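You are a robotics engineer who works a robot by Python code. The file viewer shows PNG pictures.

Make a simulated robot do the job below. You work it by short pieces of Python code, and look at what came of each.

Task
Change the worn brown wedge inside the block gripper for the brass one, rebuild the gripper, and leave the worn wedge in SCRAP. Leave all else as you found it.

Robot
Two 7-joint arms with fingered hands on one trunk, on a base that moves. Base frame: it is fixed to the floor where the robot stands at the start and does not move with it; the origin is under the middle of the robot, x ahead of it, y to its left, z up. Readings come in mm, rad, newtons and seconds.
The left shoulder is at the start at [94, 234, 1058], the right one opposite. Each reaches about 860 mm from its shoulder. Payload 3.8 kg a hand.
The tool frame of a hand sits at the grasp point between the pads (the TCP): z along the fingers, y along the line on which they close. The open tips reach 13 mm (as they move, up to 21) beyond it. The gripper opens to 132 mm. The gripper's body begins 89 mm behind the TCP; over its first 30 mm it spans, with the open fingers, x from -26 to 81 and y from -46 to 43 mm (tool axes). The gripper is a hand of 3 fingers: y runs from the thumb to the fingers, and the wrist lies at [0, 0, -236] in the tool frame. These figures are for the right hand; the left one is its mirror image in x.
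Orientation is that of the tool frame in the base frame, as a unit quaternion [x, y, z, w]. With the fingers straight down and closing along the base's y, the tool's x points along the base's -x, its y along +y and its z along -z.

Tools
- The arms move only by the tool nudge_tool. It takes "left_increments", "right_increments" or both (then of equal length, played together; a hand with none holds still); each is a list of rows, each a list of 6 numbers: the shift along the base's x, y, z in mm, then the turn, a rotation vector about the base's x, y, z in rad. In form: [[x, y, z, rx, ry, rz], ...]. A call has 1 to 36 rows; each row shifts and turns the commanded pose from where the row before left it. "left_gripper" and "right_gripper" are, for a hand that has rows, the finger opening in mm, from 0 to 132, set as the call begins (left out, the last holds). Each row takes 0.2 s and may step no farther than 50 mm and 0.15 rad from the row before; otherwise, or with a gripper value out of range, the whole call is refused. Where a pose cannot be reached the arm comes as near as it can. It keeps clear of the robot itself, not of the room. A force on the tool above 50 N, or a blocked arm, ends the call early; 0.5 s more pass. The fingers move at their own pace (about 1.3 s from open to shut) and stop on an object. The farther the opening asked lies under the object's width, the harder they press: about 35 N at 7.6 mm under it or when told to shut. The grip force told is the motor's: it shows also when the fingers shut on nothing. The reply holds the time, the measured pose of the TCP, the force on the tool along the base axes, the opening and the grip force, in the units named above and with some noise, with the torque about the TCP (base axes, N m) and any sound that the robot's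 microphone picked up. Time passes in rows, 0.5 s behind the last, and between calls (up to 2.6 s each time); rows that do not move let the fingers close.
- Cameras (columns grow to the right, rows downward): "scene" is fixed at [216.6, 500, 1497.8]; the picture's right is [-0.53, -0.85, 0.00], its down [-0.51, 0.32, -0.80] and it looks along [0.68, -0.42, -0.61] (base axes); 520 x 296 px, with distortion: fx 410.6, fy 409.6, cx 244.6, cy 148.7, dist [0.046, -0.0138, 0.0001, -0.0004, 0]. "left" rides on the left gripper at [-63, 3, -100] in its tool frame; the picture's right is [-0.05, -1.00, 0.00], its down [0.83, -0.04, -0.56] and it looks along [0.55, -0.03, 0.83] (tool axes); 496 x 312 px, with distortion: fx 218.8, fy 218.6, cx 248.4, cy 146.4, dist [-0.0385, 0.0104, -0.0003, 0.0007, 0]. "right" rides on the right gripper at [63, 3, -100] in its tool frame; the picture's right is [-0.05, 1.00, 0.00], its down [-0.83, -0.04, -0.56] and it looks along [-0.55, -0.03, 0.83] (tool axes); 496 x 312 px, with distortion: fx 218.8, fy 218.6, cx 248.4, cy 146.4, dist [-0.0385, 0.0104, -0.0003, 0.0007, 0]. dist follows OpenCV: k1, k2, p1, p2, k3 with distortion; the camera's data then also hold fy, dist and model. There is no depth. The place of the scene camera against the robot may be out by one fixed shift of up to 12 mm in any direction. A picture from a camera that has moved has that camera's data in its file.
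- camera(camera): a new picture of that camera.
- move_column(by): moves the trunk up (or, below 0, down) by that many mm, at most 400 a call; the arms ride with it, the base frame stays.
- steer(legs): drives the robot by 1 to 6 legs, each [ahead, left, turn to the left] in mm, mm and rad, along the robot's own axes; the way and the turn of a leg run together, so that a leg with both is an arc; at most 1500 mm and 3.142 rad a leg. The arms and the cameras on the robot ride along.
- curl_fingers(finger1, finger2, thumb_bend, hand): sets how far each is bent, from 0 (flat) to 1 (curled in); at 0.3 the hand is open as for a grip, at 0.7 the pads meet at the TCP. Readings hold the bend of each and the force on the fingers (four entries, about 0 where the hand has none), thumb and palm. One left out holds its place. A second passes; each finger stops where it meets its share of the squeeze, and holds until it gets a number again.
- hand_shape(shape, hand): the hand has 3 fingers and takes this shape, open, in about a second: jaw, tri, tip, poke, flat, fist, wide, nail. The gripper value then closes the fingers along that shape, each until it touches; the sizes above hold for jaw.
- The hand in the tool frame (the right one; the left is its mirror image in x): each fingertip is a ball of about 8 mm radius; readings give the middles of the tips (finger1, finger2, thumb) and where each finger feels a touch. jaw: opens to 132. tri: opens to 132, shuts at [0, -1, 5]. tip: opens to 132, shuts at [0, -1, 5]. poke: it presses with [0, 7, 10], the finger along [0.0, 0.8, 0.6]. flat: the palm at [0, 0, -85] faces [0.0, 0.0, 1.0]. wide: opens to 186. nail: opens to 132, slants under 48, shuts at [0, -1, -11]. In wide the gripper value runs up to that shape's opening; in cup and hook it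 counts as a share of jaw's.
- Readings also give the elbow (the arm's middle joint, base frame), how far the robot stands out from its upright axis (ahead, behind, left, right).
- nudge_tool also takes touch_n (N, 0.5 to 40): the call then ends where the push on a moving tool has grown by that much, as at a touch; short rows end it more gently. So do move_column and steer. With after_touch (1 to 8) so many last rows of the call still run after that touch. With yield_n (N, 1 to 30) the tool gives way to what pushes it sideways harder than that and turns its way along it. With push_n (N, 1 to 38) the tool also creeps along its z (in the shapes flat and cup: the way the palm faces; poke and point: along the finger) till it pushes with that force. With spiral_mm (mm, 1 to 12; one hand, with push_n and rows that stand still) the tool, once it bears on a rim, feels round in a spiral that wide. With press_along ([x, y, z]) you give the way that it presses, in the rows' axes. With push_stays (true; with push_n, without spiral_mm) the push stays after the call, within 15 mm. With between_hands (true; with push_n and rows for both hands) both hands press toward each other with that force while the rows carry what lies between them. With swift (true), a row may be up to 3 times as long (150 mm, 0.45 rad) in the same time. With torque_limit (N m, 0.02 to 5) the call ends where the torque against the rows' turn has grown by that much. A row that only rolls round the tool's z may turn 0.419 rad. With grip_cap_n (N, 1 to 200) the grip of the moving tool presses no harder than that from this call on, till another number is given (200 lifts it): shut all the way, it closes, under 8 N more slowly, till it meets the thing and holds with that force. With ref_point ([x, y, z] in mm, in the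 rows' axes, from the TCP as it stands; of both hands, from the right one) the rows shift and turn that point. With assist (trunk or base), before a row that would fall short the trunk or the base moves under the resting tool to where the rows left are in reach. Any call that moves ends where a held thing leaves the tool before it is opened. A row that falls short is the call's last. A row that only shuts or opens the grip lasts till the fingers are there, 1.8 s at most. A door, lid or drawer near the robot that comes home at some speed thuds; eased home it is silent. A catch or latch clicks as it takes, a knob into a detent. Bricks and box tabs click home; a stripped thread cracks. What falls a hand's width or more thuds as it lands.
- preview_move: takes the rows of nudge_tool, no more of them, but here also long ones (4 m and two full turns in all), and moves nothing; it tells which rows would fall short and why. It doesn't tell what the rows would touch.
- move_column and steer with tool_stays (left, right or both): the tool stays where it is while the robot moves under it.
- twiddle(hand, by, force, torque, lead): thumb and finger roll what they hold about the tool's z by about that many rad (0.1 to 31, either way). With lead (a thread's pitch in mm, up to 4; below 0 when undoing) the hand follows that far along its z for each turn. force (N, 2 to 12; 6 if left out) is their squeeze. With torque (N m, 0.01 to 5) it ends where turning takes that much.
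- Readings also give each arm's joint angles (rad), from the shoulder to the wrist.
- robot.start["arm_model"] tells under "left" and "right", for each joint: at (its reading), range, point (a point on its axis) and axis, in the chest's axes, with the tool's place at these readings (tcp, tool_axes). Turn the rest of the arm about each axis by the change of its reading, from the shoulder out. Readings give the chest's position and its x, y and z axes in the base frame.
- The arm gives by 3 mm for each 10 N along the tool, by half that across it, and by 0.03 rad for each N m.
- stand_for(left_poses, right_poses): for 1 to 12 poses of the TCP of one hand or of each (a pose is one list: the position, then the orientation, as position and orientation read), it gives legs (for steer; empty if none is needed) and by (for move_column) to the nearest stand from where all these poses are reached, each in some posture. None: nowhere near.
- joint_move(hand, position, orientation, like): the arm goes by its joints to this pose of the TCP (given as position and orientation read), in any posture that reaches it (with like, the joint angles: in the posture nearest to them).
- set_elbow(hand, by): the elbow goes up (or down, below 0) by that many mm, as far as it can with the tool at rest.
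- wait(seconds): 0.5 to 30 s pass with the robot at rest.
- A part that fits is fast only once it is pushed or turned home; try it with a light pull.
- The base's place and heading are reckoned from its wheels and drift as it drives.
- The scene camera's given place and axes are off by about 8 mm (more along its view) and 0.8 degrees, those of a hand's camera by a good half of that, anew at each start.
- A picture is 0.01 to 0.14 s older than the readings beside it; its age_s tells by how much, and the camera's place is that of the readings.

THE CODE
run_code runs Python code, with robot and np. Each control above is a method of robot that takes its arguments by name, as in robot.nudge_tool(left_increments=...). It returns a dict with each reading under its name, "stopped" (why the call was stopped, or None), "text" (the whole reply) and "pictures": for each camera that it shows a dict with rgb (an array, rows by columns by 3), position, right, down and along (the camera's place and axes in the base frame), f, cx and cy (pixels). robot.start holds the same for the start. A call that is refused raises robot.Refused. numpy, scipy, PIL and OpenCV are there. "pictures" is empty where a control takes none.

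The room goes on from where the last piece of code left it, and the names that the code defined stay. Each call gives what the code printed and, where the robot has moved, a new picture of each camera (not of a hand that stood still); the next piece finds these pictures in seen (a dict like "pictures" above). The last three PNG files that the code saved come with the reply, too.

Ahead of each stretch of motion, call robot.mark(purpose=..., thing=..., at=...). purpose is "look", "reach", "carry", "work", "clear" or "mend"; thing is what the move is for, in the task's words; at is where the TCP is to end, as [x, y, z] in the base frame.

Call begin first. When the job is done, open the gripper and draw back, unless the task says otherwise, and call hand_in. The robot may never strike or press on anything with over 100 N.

Request:
begin()

```text
The code runs in /workdir/runs/start0.
time_s: 0.0
left_position: [353.8, 115.2, 1048.6]
left_orientation: [0.001, 1.0, -0.001, 0.0]
left_wrist_force: [0.5, -0.2, -0.7]
left_wrist_torque: [0.01, 0.01, 0.0]
left_gripper_width: 131.9
left_gripper_force: 0.1
left_shape: jaw
left_bend: [0.3, 0.3, 0.3]
left_finger forces: [0.1, 0.0, 0.0, 0.0, 0.0, 0.0]
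left_fingertips: [[-11.7, 73.4, 5.1], [12.0, 74.5, 5.1], [0.0, -74.4, 4.4]]
left_joint angles: [2.155, 1.03, -0.742, 2.08, -1.009, 2.011, 0.157]
left_elbow: [369.9, 377.5, 1144.0]
right_position: [479.4, -165.0, 1030.1]
right_orientation: [0.0, 1.0, 0.001, 0.001]
right_wrist_force: [0.6, -0.6, -0.8]
right_wrist_torque: [0.01, -0.02, 0.0]
right_gripper_width: 132.0
right_gripper_force: 0.2
right_shape: jaw
right_bend: [0.3, 0.3, 0.3]
right_finger forces: [0.0, 0.1, 0.1, 0.1, 0.0, 0.0]
right_fingertips: [[11.8, 73.6, 5.4], [-11.8, 73.1, 4.0], [-0.4, -75.0, 4.0]]
right_joint angles: [2.101, 1.119, -0.899, 1.747, 1.871, -2.011, -0.361]
right_elbow: [360.4, -402.8, 1134.1]
trunk travel left (down, up): [-350.0, 132.0]
robot x, y, heading: [1.8, -2.8, -0.003]
stands out: [526.0, 280.0, 451.0, 477.0]
chest position: [46.0, 0.4, 1049.3]
chest axes: [[0.874, 0.0, -0.4859], [0.0, 1.0, 0.0], [0.4859, 0.0, 0.874]]
at 0 s; pictures: scene, right, left
```

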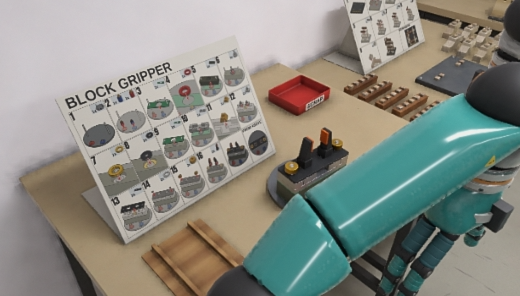

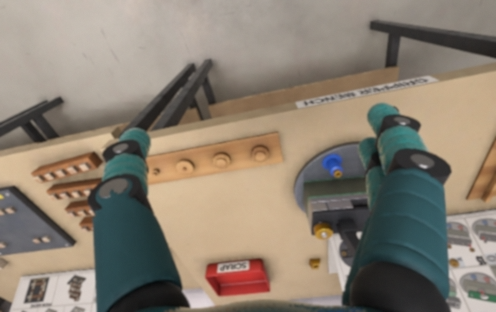

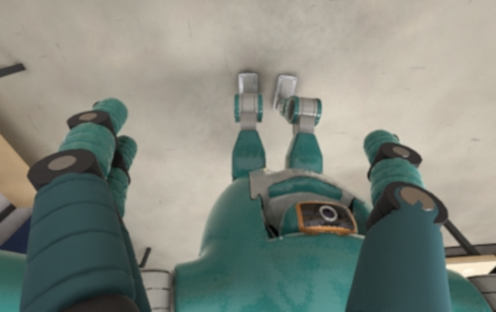

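```python
from PIL import Image
import numpy as np, cv2, os
print(os.getcwd())
print(robot.start.keys())
for k,p in robot.start['pictures'].items():
    print(k,{a:(b if a!='rgb' else b.shape) for a,b in p.items()})
print(robot.start['arm_model'])
def up(rgb,name,box=None,s=3):
    im=Image.fromarray(rgb)
    if box: im=im.crop(box)
    im=im.resize((int(im.width*s),int(im.height*s)),Image.LANCZOS)
    im.save(name)
P=robot.start['pictures']
up(P['scene']['rgb'],'a.png',s=3)
up(P['scene']['rgb'],'b.png',(50,30,290,250),s=6)
up(P['right']['rgb'][::-1,::-1].copy(),'c.png',s=3)
```

```text
/workdir/runs/start0
dict_keys(['stopped', 'text', 'time_s', 'left_position', 'left_orientation', 'left_wrist_force', 'left_wrist_torque', 'left_gripper_width', 'left_gripper_force', 'left_shape', 'left_bend', 'left_finger forces', 'left_fingertips', 'left_joint angles', 'left_elbow', 'right_position', 'right_orientation', 'right_wrist_force', 'right_wrist_torque', 'right_gripper_width', 'right_gripper_force', 'right_shape', 'right_bend', 'right_finger forces', 'right_fingertips', 'right_joint angles', 'right_elbow', 'trunk travel left (down, up)', 'robot x, y, heading', 'stands out', 'chest position', 'chest axes', 'pictures', 'arm_model'])
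scene {'position': array([ 216.6,  500. , 1497.8]), 'right': array([-0.5282, -0.8491,  0.    ]), 'down': array([-0.5147,  0.3202, -0.7953]), 'along': array([ 0.6753, -0.4201, -0.6062]), 'f': 410.6, 'cx': 244.6, 'cy': 148.7, 'fy': 409.6, 'dist': array([ 0.046 , -0.0138,  0.0001, -0.0004,  0.    ]), 'model': 'radial', 'age_s': 0.03, 'rgb': (296, 520, 3)}
right {'position': array([ 417.2, -162.7, 1130.6]), 'right': array([0.05  , 0.9988, 0.0012]), 'down': array([ 0.8298, -0.0423,  0.5564]), 'along': array([ 0.5558, -0.0269, -0.8309]), 'f': 218.8, 'cx': 248.4, 'cy': 146.4, 'fy': 218.6, 'dist': array([-0.0385,  0.0104, -0.0003,  0.0007,  0.    ]), 'model': 'radial', 'age_s': 0.04, 'rgb': (312, 496, 3)}
left {'position': array([ 418.3,  116.9, 1148.9]), 'right': array([ 5.170e-02, -9.986e-01, -1.000e-04]), 'down': array([-0.83  , -0.043 ,  0.5561]), 'along': array([-0.5554, -0.0286, -0.8311]), 'f': 218.8, 'cx': 248.4, 'cy': 146.4, 'fy': 218.6, 'dist': array([-0.0385,  0.0104, -0.0003,  0.0007,  0.    ]), 'model': 'radial', 'age_s': 0.05, 'rgb': (312, 496, 3)}
{'left': {'at': [2.15496, 1.0294, -0.74124, 2.08008, -1.0095, 2.00992, 0.1576], 'range': [[-1.15192, 2.96706], [-0.40143, 2.56563], [-2.56563, 2.56563], [0.03491, 2.51327], [-2.86234, 2.86234], [-2.00713, 2.00713], [-3.00197, 3.00197]], 'point': [[20.0, 173.9, 0.0], [37.0, 233.6, 30.2], [97.2, 283.4, 87.3], [236.6, 377.8, 240.4], [220.7, 295.4, 294.2], [153.8, 114.5, 355.4], [180.5, 114.5, 307.4]], 'axis': [[0.0, -0.9553, -0.2955], [-0.5515, -0.2465, 0.7969], [-0.6219, -0.5151, -0.5898], [0.7824, -0.4391, -0.4416], [0.3307, 0.8939, -0.3027], [0.8632, -0.1569, 0.4799], [-0.4859, 0.0001, 0.874]], 'slides': [False, False, False, False, False, False, False], 'tcp': [268.6, 114.5, 148.9], 'tool_axes': [[-0.874, -0.0001, -0.4859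], [-0.0001, 1.0, -0.0001], [0.4859, -0.0001, -0.874]]}, 'right': {'at': [2.10173, 1.11893, -0.89815, 1.7462, 1.87152, -2.00992, -0.36059], 'range': [[-1.15192, 2.96706], [-0.40143, 2.56563], [-2.56563, 2.56563], [0.03491, 2.51327], [-2.86234, 2.86234], [-2.00713, 2.00713], [-3.00197, 3.00197]], 'point': [[20.0, -173.9, 0.0], [37.6, -233.8, 29.4], [94.6, -291.4, 82.2], [232.7, -403.5, 224.1], [257.6, -336.3, 293.5], [272.1, -164.9, 400.1], [298.9, -164.9, 352.0]], 'axis': [[0.0, -0.9553, 0.2955], [0.5063, -0.2548, -0.8238], [0.589, -0.5956, 0.5462], [-0.7885, -0.2753, 0.55], [0.0717, 0.847, 0.5267], [0.8171, -0.3528, 0.456], [0.4873, -0.0002, -0.8732]], 'slides': [False, False, False, False, False, False, False], 'tcp': [387.3, -165.0, 193.7], 'tool_axes': [[-0.8732, -0.0001, -0.4873], [0.0, 1.0, -0.0003], [0.4873, -0.0002, -0.8732]]}}
at 0 s; pictures: a.png, b.png, c.png
```

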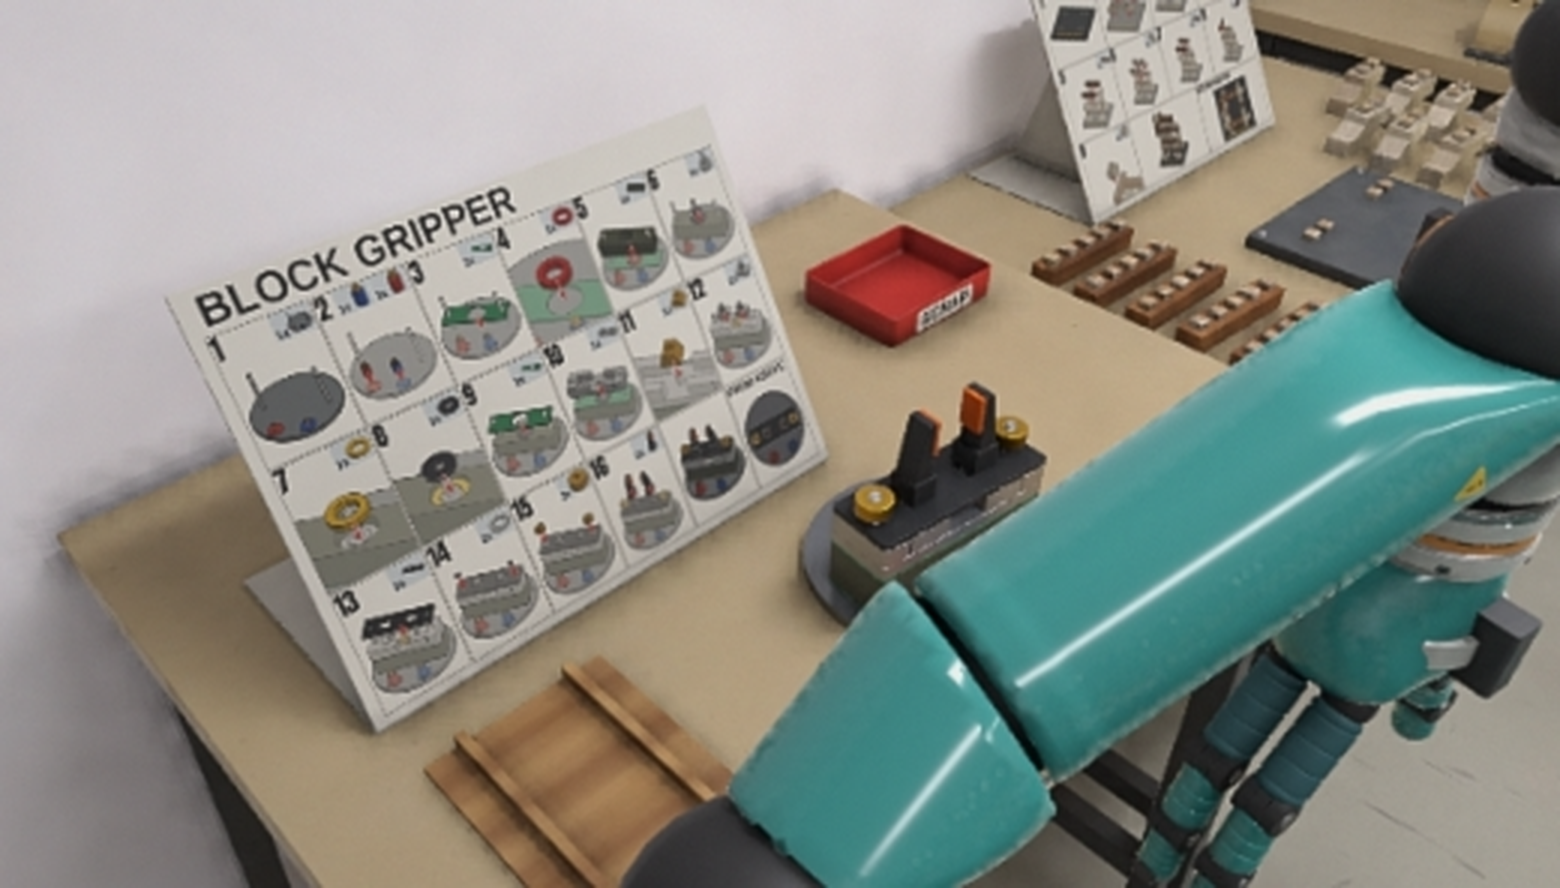

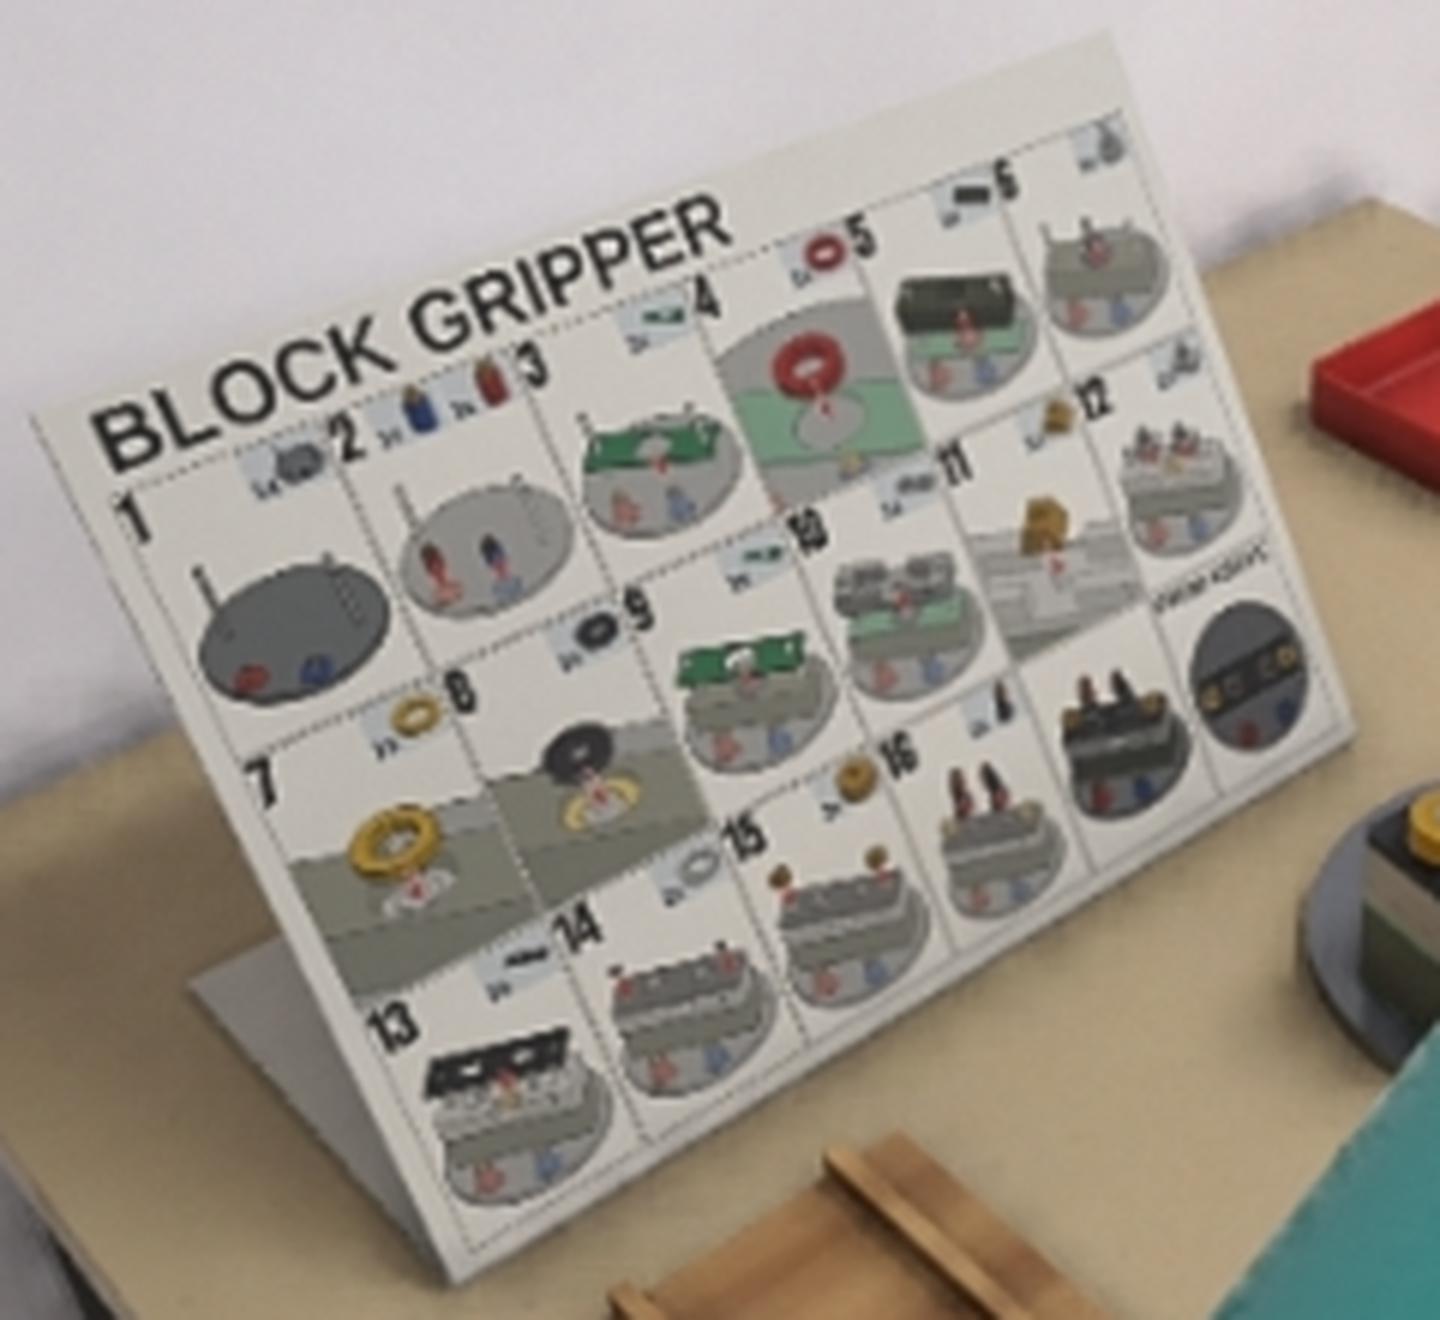

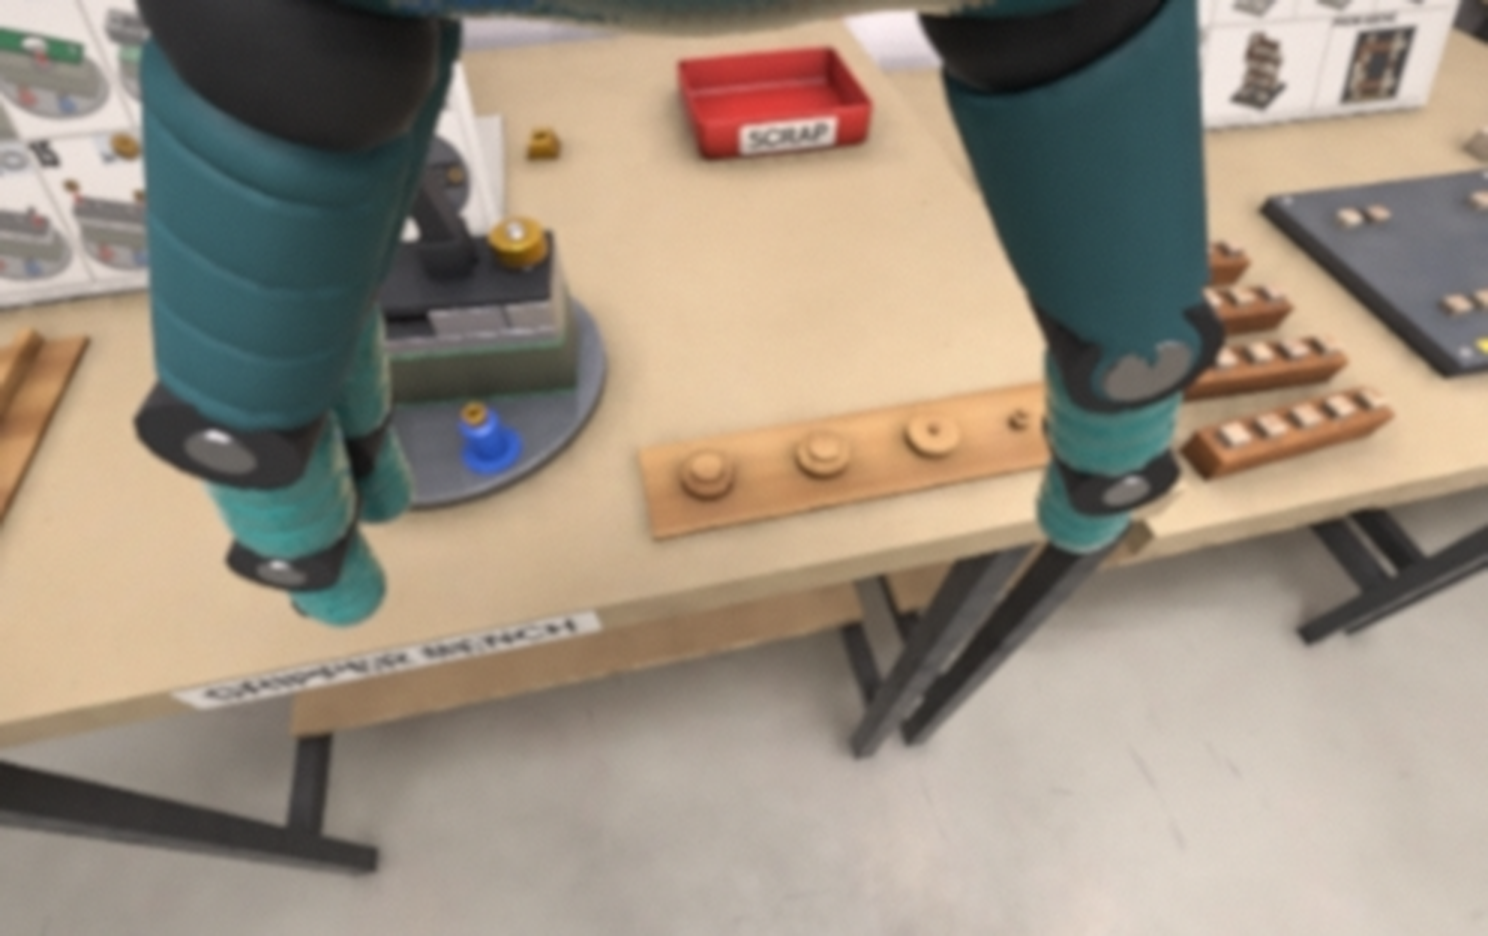

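```python
from scipy.spatial.transform import Rotation as Rot
def Kd(p):
    return np.array([[p['f'],0,p['cx']],[0,p.get('fy',p['f']),p['cy']],[0,0,1.]]), np.array(p['dist'],float)
def Rc(p): return np.array([p['right'],p['down'],p['along']],float)
def ray(p,u,v):
    K,d=Kd(p)
    x=cv2.undistortPoints(np.array([[[u,v]]],float),K,d)[0,0]
    r=Rc(p).T@np.array([x[0],x[1],1.]); return np.array(p['position'],float), r/np.linalg.norm(r)
def proj(p,X):
    K,d=Kd(p); X=np.atleast_2d(np.array(X,float))
    Xc=(X-p['position'])@Rc(p).T
    return cv2.projectPoints(Xc,np.zeros(3),np.zeros(3),K,d)[0].reshape(-1,2)
def onz(p,u,v,z):
    o,r=ray(p,u,v); return o+r*(z-o[2])/r[2]
def tri(obs):
    A=np.zeros((3,3));b=np.zeros(3);rs=[]
    for p,u,v in obs:
        o,r=ray(p,u,v);M=np.eye(3)-np.outer(r,r);A+=M;b+=M@o;rs.append((o,r))
    X=np.linalg.solve(A,b)
    return X,[float(np.linalg.norm(np.cross(X-o,r))) for o,r in rs]
def avg(cam,n=8):
    ps=[robot.camera(camera=cam)['pictures'][cam] for i in range(n)]
    p=dict(ps[-1]); p['rgbf']=np.mean([q['rgb'].astype(float) for q in ps],0); p['rgb']=p['rgbf'].round().astype(np.uint8)
    for k in ['position','right','down','along']:
        p[k]=np.mean([q[k] for q in ps],0)
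    return p
from PIL import ImageDraw
def crop(p,name,box=None,s=6,grid=10,rot=False,gamma=1.0,pts=None):
    rgb=p['rgb'] if isinstance(p,dict) else p
    if box is None: box=(0,0,rgb.shape[1],rgb.shape[0])
    x0,y0,x1,y1=[int(round(b)) for b in box]
    a=np.array(Image.fromarray(rgb).crop((x0,y0,x1,y1))).astype(float)
    a=255*(a/255)**gamma
    a=cv2.resize(a,None,fx=s,fy=s,interpolation=cv2.INTER_CUBIC).clip(0,255).astype(np.uint8)
    if rot: a=a[::-1,::-1].copy()
    im=Image.fromarray(a); d=ImageDraw.Draw(im); W,H=im.size
    def m(u,v):
        x=(u-x0+.5)*s; y=(v-y0+.5)*s
        return (W-x,H-y) if rot else (x,y)
    if grid:
        for u in range((x0//grid+1)*grid,x1,grid):
            x,_=m(u,0); d.line([(x,0),(x,8)],fill=(255,255,0)); d.text((x+2,8),str(u),fill=(255,255,0))
            for v in range((y0//grid+1)*grid,y1,grid):
                x,y=m(u,v); d.ellipse([x-1,y-1,x+1,y+1],fill=(0,255,255))
        for v in range((y0//grid+1)*grid,y1,grid):
            _,y=m(0,v); d.line([(0,y),(8,y)],fill=(255,255,0)); d.text((10,y-5),str(v),fill=(255,255,0))
    if pts is not None:
        for u,v in pts:
            x,y=m(u,v); d.line([(x-5,y),(x+5,y)],fill=(255,0,255)); d.line([(x,y-5),(x,y+5)],fill=(255,0,255))
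    im.save(name)
S0=avg('scene',12); R0=avg('right',12)
crop(S0,'a.png',(255,60,385,215),s=8,gamma=0.8)
crop(R0,'b.png',(130,130,400,305),s=6,rot=True,gamma=0.8)
```

```text
at 0 s; pictures: a.png, b.png
```

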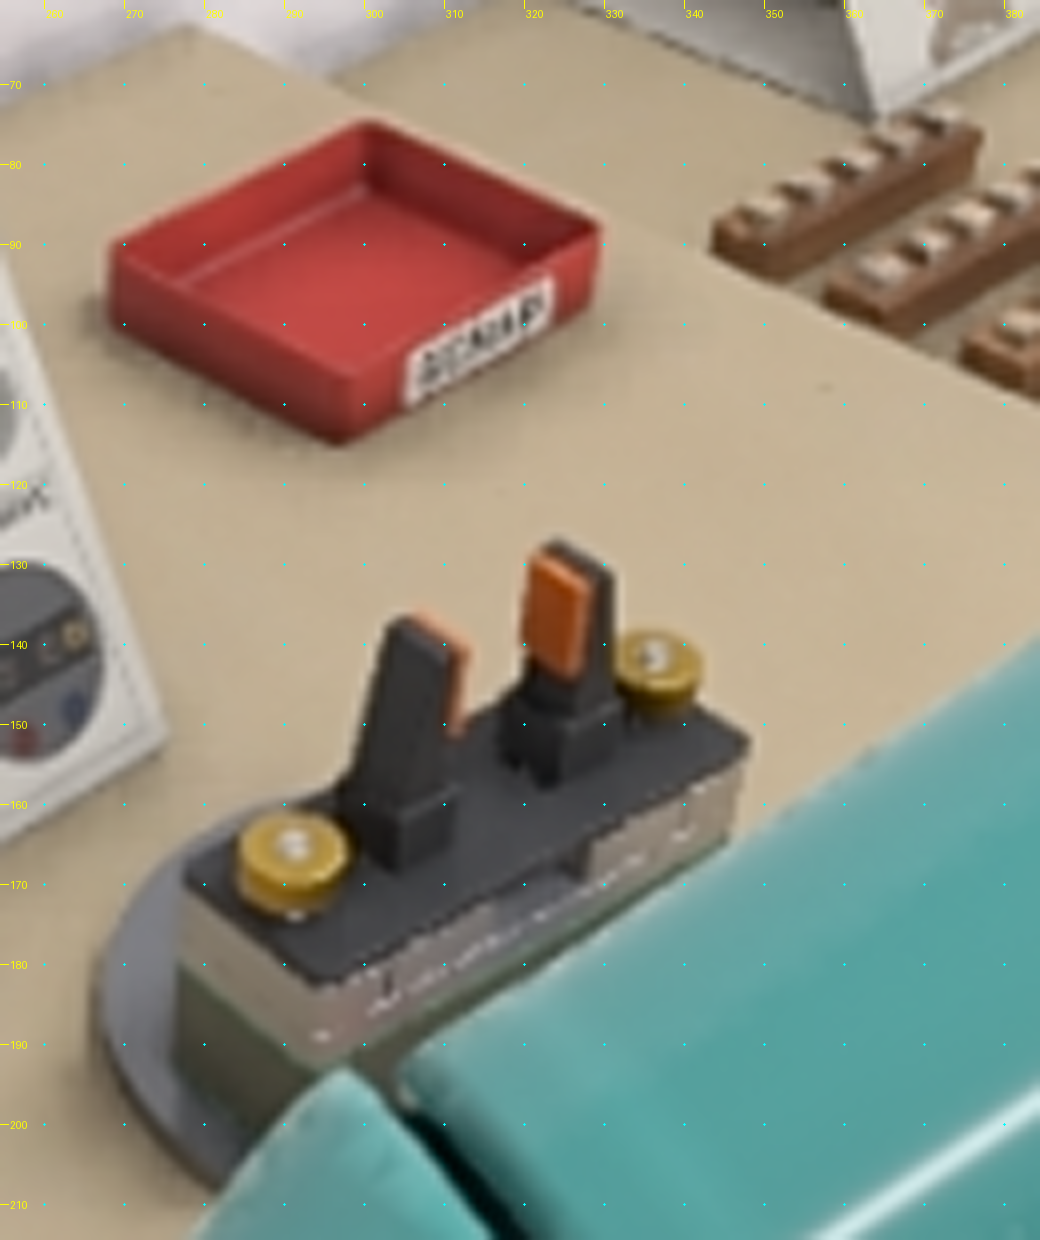

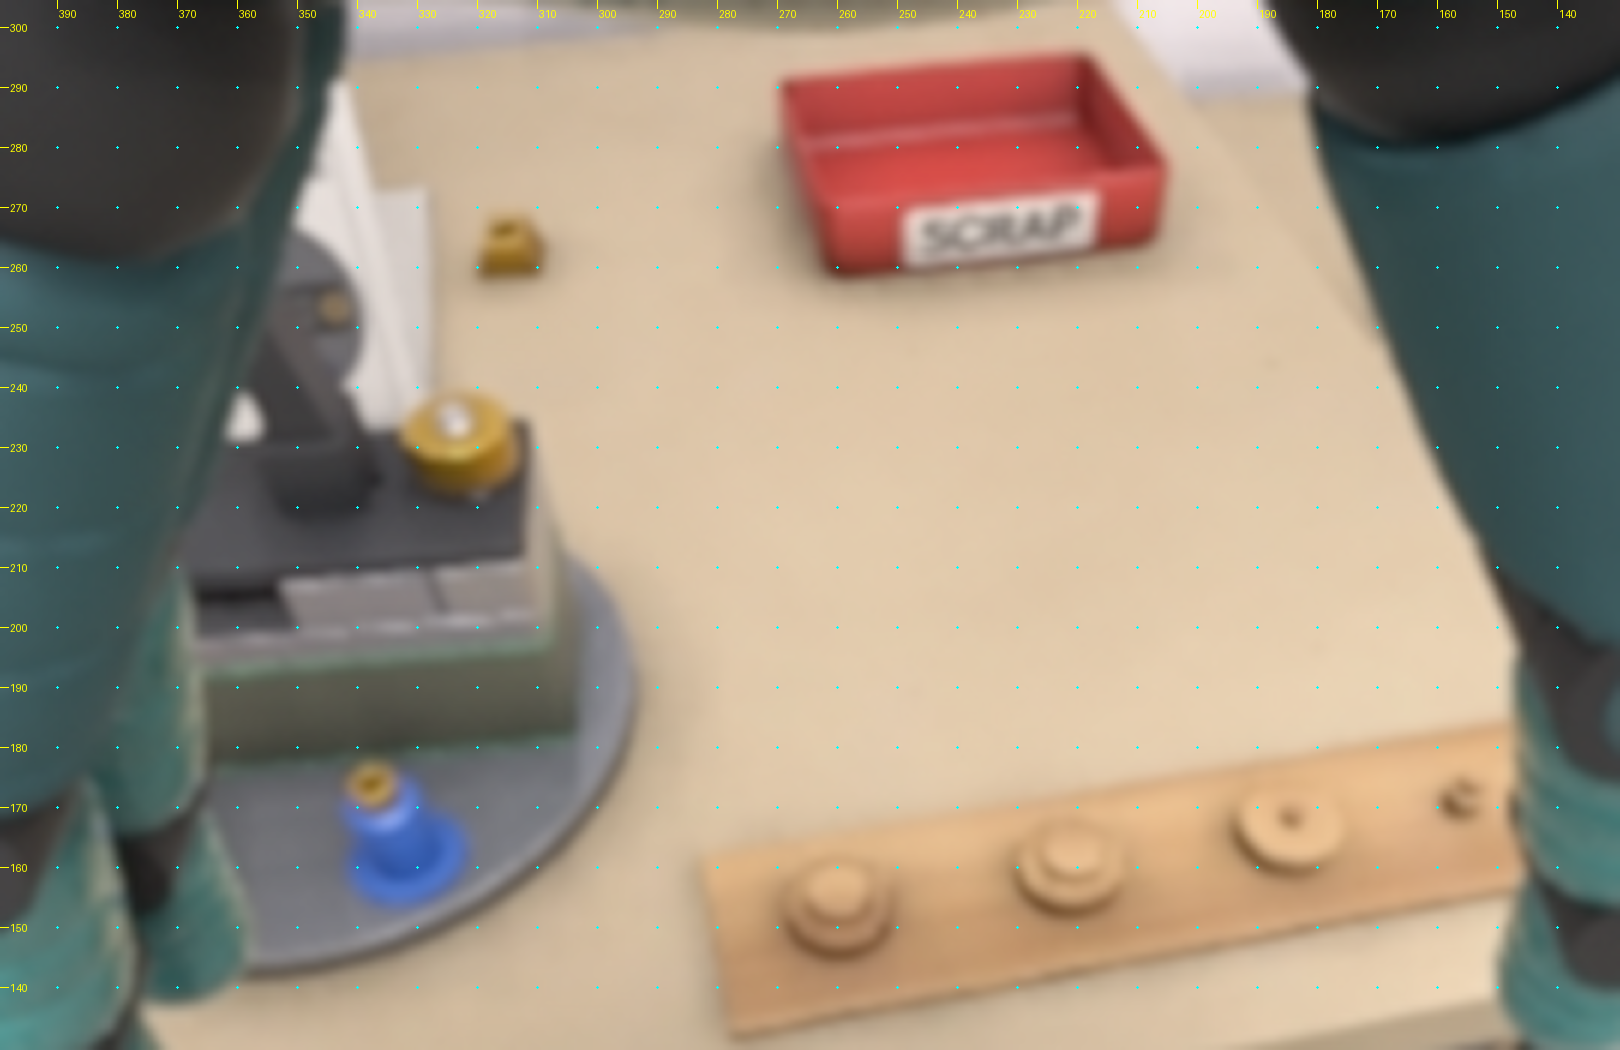

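```python
np.set_printoptions(precision=1,suppress=True,linewidth=160)
for n,a,b in [('stud R',(336.3,141),(324,235)),('bin fl bottom',(297,115),(261.5,258.5)),('bin fr top',(329.5,88),(205.5,278)),('bin br top',(300.5,74.5),(218.5,295.5)),('bin bl top',(268.5,90),(269.5,291)),('cover fr',(348,152),(312,212.5)),('spot',(357.7,107.7),(187.5,244))]:
    print(n,tri([(S0,*a),(R0,*b)]))
# rectify sheet
src=np.float32([[55.0,98.5],[235,35.2],[276,152.5],[126,243.5]])
dst=np.float32([[0,0],[1500,0],[1500,1000],[0,1000]])
H=cv2.getPerspectiveTransform(src,dst)
w=cv2.warpPerspective(S0['rgbf'],H,(1500,1000),flags=cv2.INTER_LANCZOS4)
w=w+1.0*(w-cv2.GaussianBlur(w,(0,0),7))
Image.fromarray(w.clip(0,255).astype(np.uint8)).save('a.png')
```

```text
stud R (array([730.9, -64.2, 941. ]), [14.890581722644388, 14.890581722644473])
bin fl bottom (array([ 988.9, -160.8,  835.1]), [16.619240222440194, 16.619240222440112])
bin fr top (array([1030.1, -313.4,  861.2]), [15.833068635248791, 15.833068635248708])
bin br top (array([1153.1, -295.9,  857.2]), [17.47329600429098, 17.473296004291193])
bin bl top (array([1113. , -142.2,  864. ]), [17.16559219800214, 17.165592198002443])
cover fr (array([704.2, -80.5, 919.9]), [15.707832198770717, 15.707832198770468])
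spot (array([ 934.3, -349.7,  824.4]), [18.671878254505767, 18.671878254505444])
at 0 s; pictures: a.png
```

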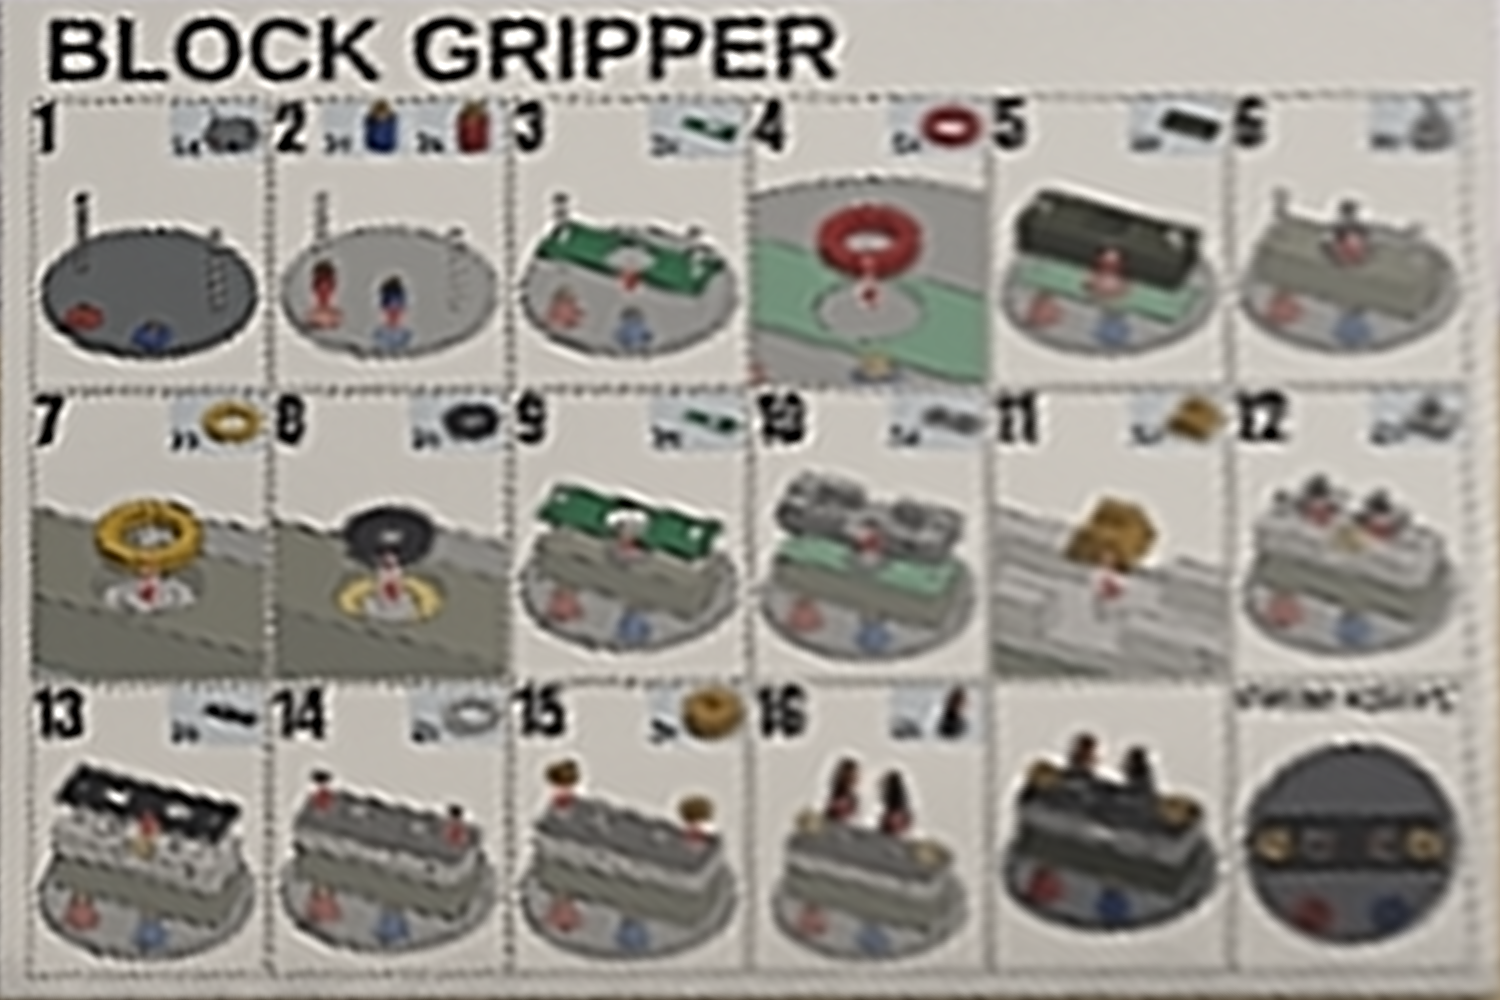

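```python
def ortho(p,z,xr,yr,s=2,name=None,grid=50,gamma=1.0,pts=None):
    xs=np.arange(xr[1],xr[0],-1/s); ys=np.arange(yr[1],yr[0],-1/s)
    X,Y=np.meshgrid(xs,ys,indexing='ij')
    Pw=np.stack([X,Y,np.full_like(X,z)],-1).reshape(-1,3)
    Xc=(Pw-p['position'])@Rc(p).T
    K,d=Kd(p); x=Xc[:,0]/Xc[:,2]; y=Xc[:,1]/Xc[:,2]; r2=x*x+y*y
    k=1+d[0]*r2+d[1]*r2*r2
    xd=x*k+2*d[2]*x*y+d[3]*(r2+2*x*x); yd=y*k+d[2]*(r2+2*y*y)+2*d[3]*x*y
    u=K[0,0]*xd+K[0,2]; v=K[1,1]*yd+K[1,2]
    bad=(Xc[:,2]<=1)|(r2>2.5); u[bad]=-10
    im=cv2.remap(p['rgb'],u.reshape(X.shape).astype(np.float32),v.reshape(X.shape).astype(np.float32),cv2.INTER_CUBIC)
    im=(255*(im/255.)**gamma).astype(np.uint8)
    I=Image.fromarray(im); dr=ImageDraw.Draw(I)
    if grid:
        for gx in range(int(np.ceil(xr[0]/grid))*grid,int(xr[1])+1,grid):
            dr.text((2,(xr[1]-gx)*s-5),str(gx),fill=(255,255,0))
            for gy in range(int(np.ceil(yr[0]/grid))*grid,int(yr[1])+1,grid):
                a,b=(yr[1]-gy)*s,(xr[1]-gx)*s; dr.ellipse([a-1,b-1,a+1,b+1],fill=(0,255,255))
        for gy in range(int(np.ceil(yr[0]/grid))*grid,int(yr[1])+1,grid):
            dr.text(((yr[1]-gy)*s-8,2),str(gy),fill=(255,255,0))
    if pts is not None:
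        for q in pts:
            a,b=(yr[1]-q[1])*s,(xr[1]-q[0])*s; dr.line([(a-6,b),(a+6,b)],fill=(255,0,255)); dr.line([(a,b-6),(a,b+6)],fill=(255,0,255))
    if name: I.save(name)
    return I
ortho(R0,830,(450,1200),(-500,550),1.3,'a.png')
ortho(S0,830,(450,1200),(-500,550),1.3,'b.png')
print(robot.start['text'])
qd=[0,1,0,0]
for pt in [[730,-64,940],[730,65,940],[1000,-20,840],[1060,-230,880],[600,-300,850]]:
    print(pt,robot.stand_for(right_poses=[pt+qd])['text'])
```

```text
time_s: 0.0
left_position: [353.8, 115.2, 1048.6]
left_orientation: [0.001, 1.0, -0.001, 0.0]
left_wrist_force: [0.5, -0.2, -0.7]
left_wrist_torque: [0.01, 0.01, 0.0]
left_gripper_width: 131.9
left_gripper_force: 0.1
left_shape: jaw
left_bend: [0.3, 0.3, 0.3]
left_finger forces: [0.1, 0.0, 0.0, 0.0, 0.0, 0.0]
left_fingertips: [[-11.7, 73.4, 5.1], [12.0, 74.5, 5.1], [0.0, -74.4, 4.4]]
left_joint angles: [2.155, 1.03, -0.742, 2.08, -1.009, 2.011, 0.157]
left_elbow: [369.9, 377.5, 1144.0]
right_position: [479.4, -165.0, 1030.1]
right_orientation: [0.0, 1.0, 0.001, 0.001]
right_wrist_force: [0.6, -0.6, -0.8]
right_wrist_torque: [0.01, -0.02, 0.0]
right_gripper_width: 132.0
right_gripper_force: 0.2
right_shape: jaw
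right_bend: [0.3, 0.3, 0.3]
right_finger forces: [0.0, 0.1, 0.1, 0.1, 0.0, 0.0]
right_fingertips: [[11.8, 73.6, 5.4], [-11.8, 73.1, 4.0], [-0.4, -75.0, 4.0]]
right_joint angles: [2.101, 1.119, -0.899, 1.747, 1.871, -2.011, -0.361]
right_elbow: [360.4, -402.8, 1134.1]
trunk travel left (down, up): [-350.0, 132.0]
robot x, y, heading: [1.8, -2.8, -0.003]
stands out: [526.0, 280.0, 451.0, 477.0]
chest position: [46.0, 0.4, 1049.3]
chest axes: [[0.874, 0.0, -0.4859], [0.0, 1.0, 0.0], [0.4859, 0.0, 0.874]]
[730, -64, 940] legs: [[225.0, 0.0, 0.0]]
by: 0.0
[730, 65, 940] legs: [[225.0, 75.0, 0.0]]
by: 0.0
[1000, -20, 840] legs: [[375.0, 0.0, 0.0], [0.0, 0.0, 0.262]]
by: 0.0
[1060, -230, 880] legs: [[375.0, 0.0, 0.0], [0.0, 0.0, 0.524]]
by: 0.0
[600, -300, 850] legs: [[75.0, 0.0, 0.0]]
by: 0.0
at 0 s; pictures: scene, a.png, b.png
```

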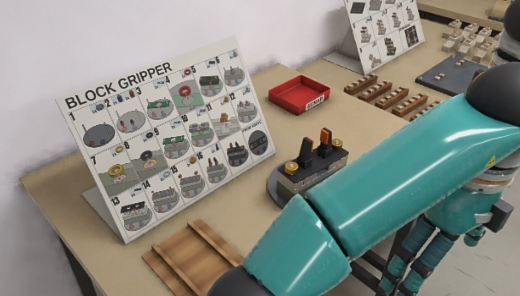

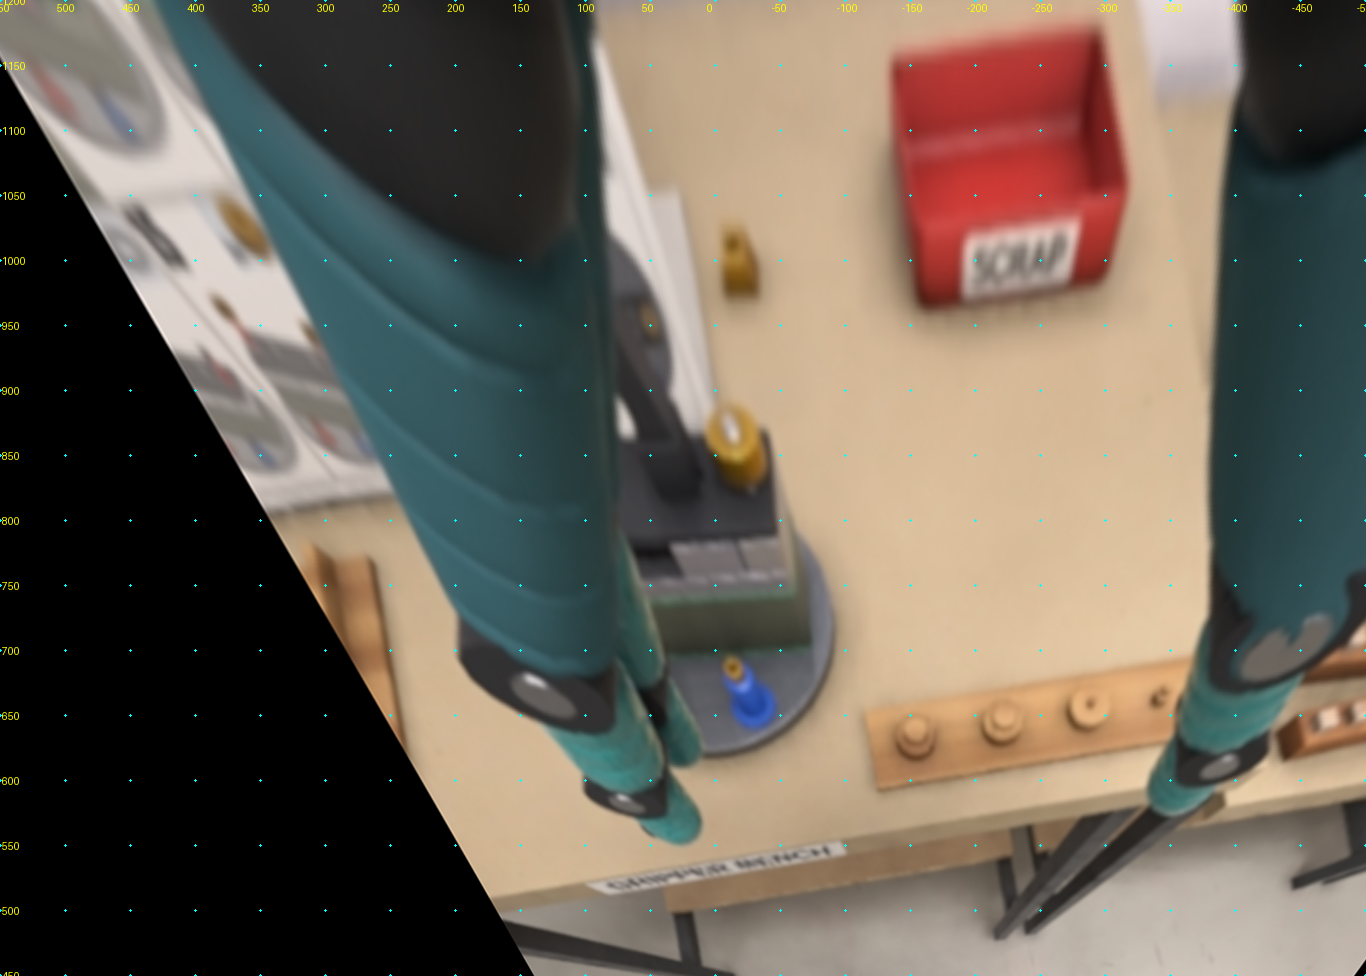

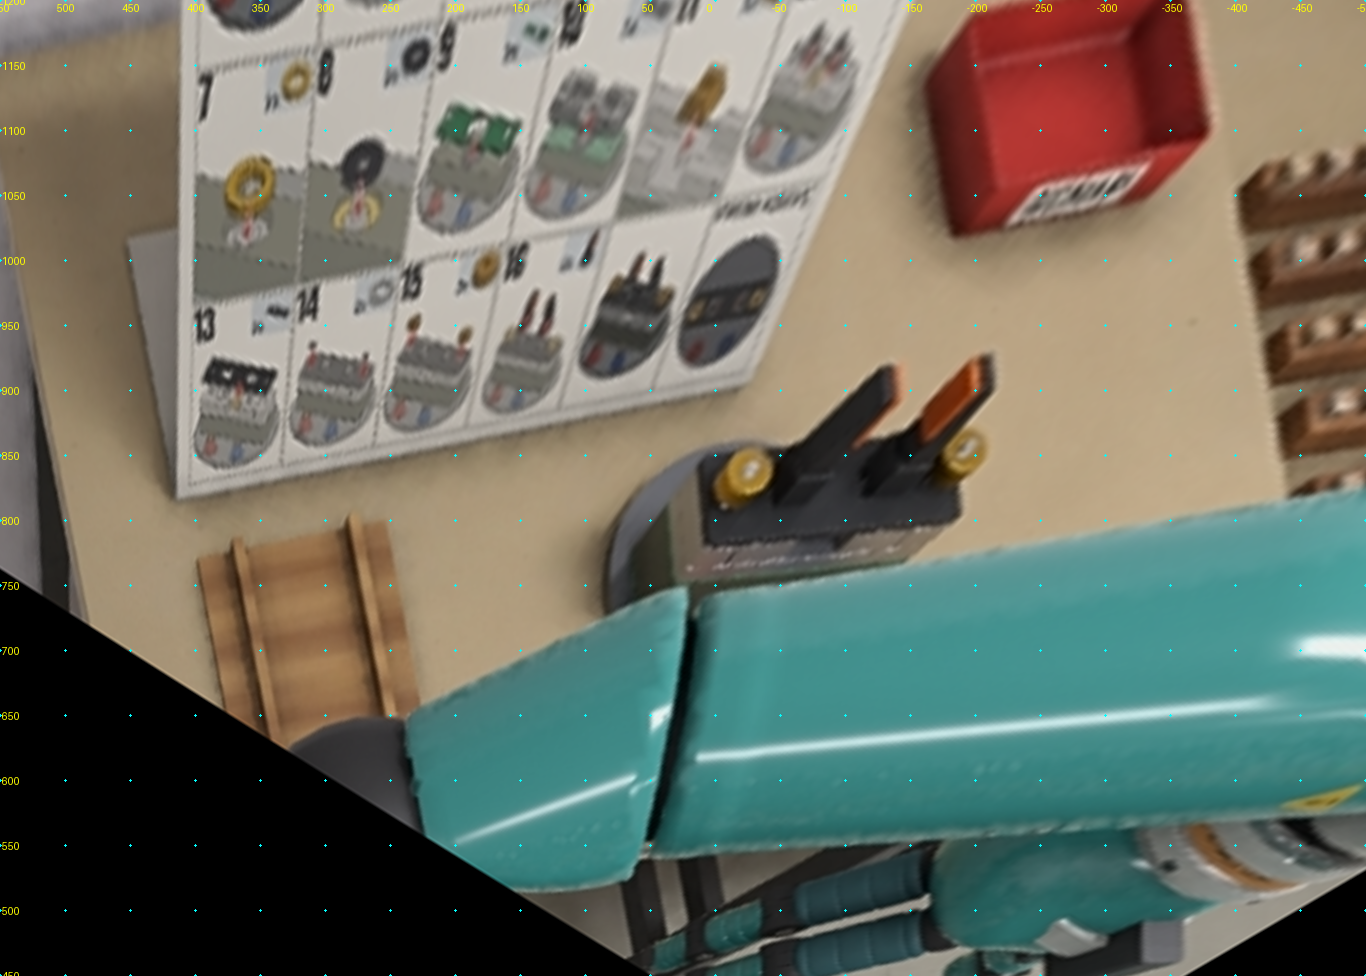

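```python
L0=avg('left',6)
crop(L0,'a.png',(140,50,400,312),s=4,grid=20)
print(onz(L0,248,72,20),onz(L0,287,75,20))
for z in [900,950,1000]: print(z,onz(L0,300,170,z))
AM=robot.start['arm_model']
def fk(side,q,full=False):
    m=AM[side]; R=np.eye(3); t=np.zeros(3); pts=[]
    for i in range(7):
        a=np.array(m['axis'][i]); a=a/np.linalg.norm(a); p=np.array(m['point'][i])
        pts.append(R@p+t)
        Ri=Rot.from_rotvec(a*(q[i]-m['at'][i])).as_matrix()
        t=t+R@(p-Ri@p); R=R@Ri
    T=R@np.array(m['tcp'])+t; A=R@np.array(m['tool_axes']).T
    return (T,A,pts) if full else (T,A)
s=robot.start
C=np.array(s['chest axes']).T; c0=np.array(s['chest position'])
T,A,pts=fk('right',s['right_joint angles'],True)
print(C@T+c0, C@A, [C@p+c0 for p in pts])
print([np.linalg.norm(pts[i+1]-pts[i]) for i in range(6)], np.linalg.norm(pts[3]-pts[1]),np.linalg.norm(pts[5]-pts[3]))
print(robot.preview_move(right_increments=[[100,0,-100,0,0,0],[100,0,0,0,0,0],[50,0,-90,0,0,0],[50,0,0,0,0,0]])['text'])
```

```text
[117.7 103.6  20. ] [113.2 -96.3  20. ]
900 [213.9  30.  900. ]
950 [255.   47.4 950. ]
1000 [ 296.    64.9 1000. ]
[ 478.5 -165.  1029.8] [[-1. -0.  0.]
 [-0.  1. -0.]
 [-0. -0. -1.]] [array([  63.5, -173.5, 1039.6]), array([  93.1, -233.4, 1056.7]), array([ 168.6, -291. , 1075.1]), array([ 358.3, -403.2, 1131.9]), array([ 413.8, -335.9, 1180.3]), array([ 478.3, -164.4, 1266.2]), array([ 478.3, -164.5, 1211.1])]
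[np.float64(69.00818791998526), np.float64(96.71918113797278), np.float64(227.5381945959842), np.float64(99.76076383027545), np.float64(202.36543677219194), np.float64(55.06223751356276)] 323.6822394541045 299.0958366436114
right hand would fall short: row 3, 4 (row 3: the arm is stretched; short by 34.0 mm and 0.0 rad; no clear posture reaches the last pose from here; it does with the base 200.0 mm ahead and 0.0 to the left; it does with the tool turned by [0.0, -0.524, 0.0] rad about the base axes; with assist the robot looks for a place from which the rows are in reach)
right fingertips at the last pose, as now bent (base frame): [[767.0, -91.0, 835.0], [791.0, -91.0, 835.0], [779.0, -240.0, 836.0]]
at 0 s; pictures: scene, a.png
```

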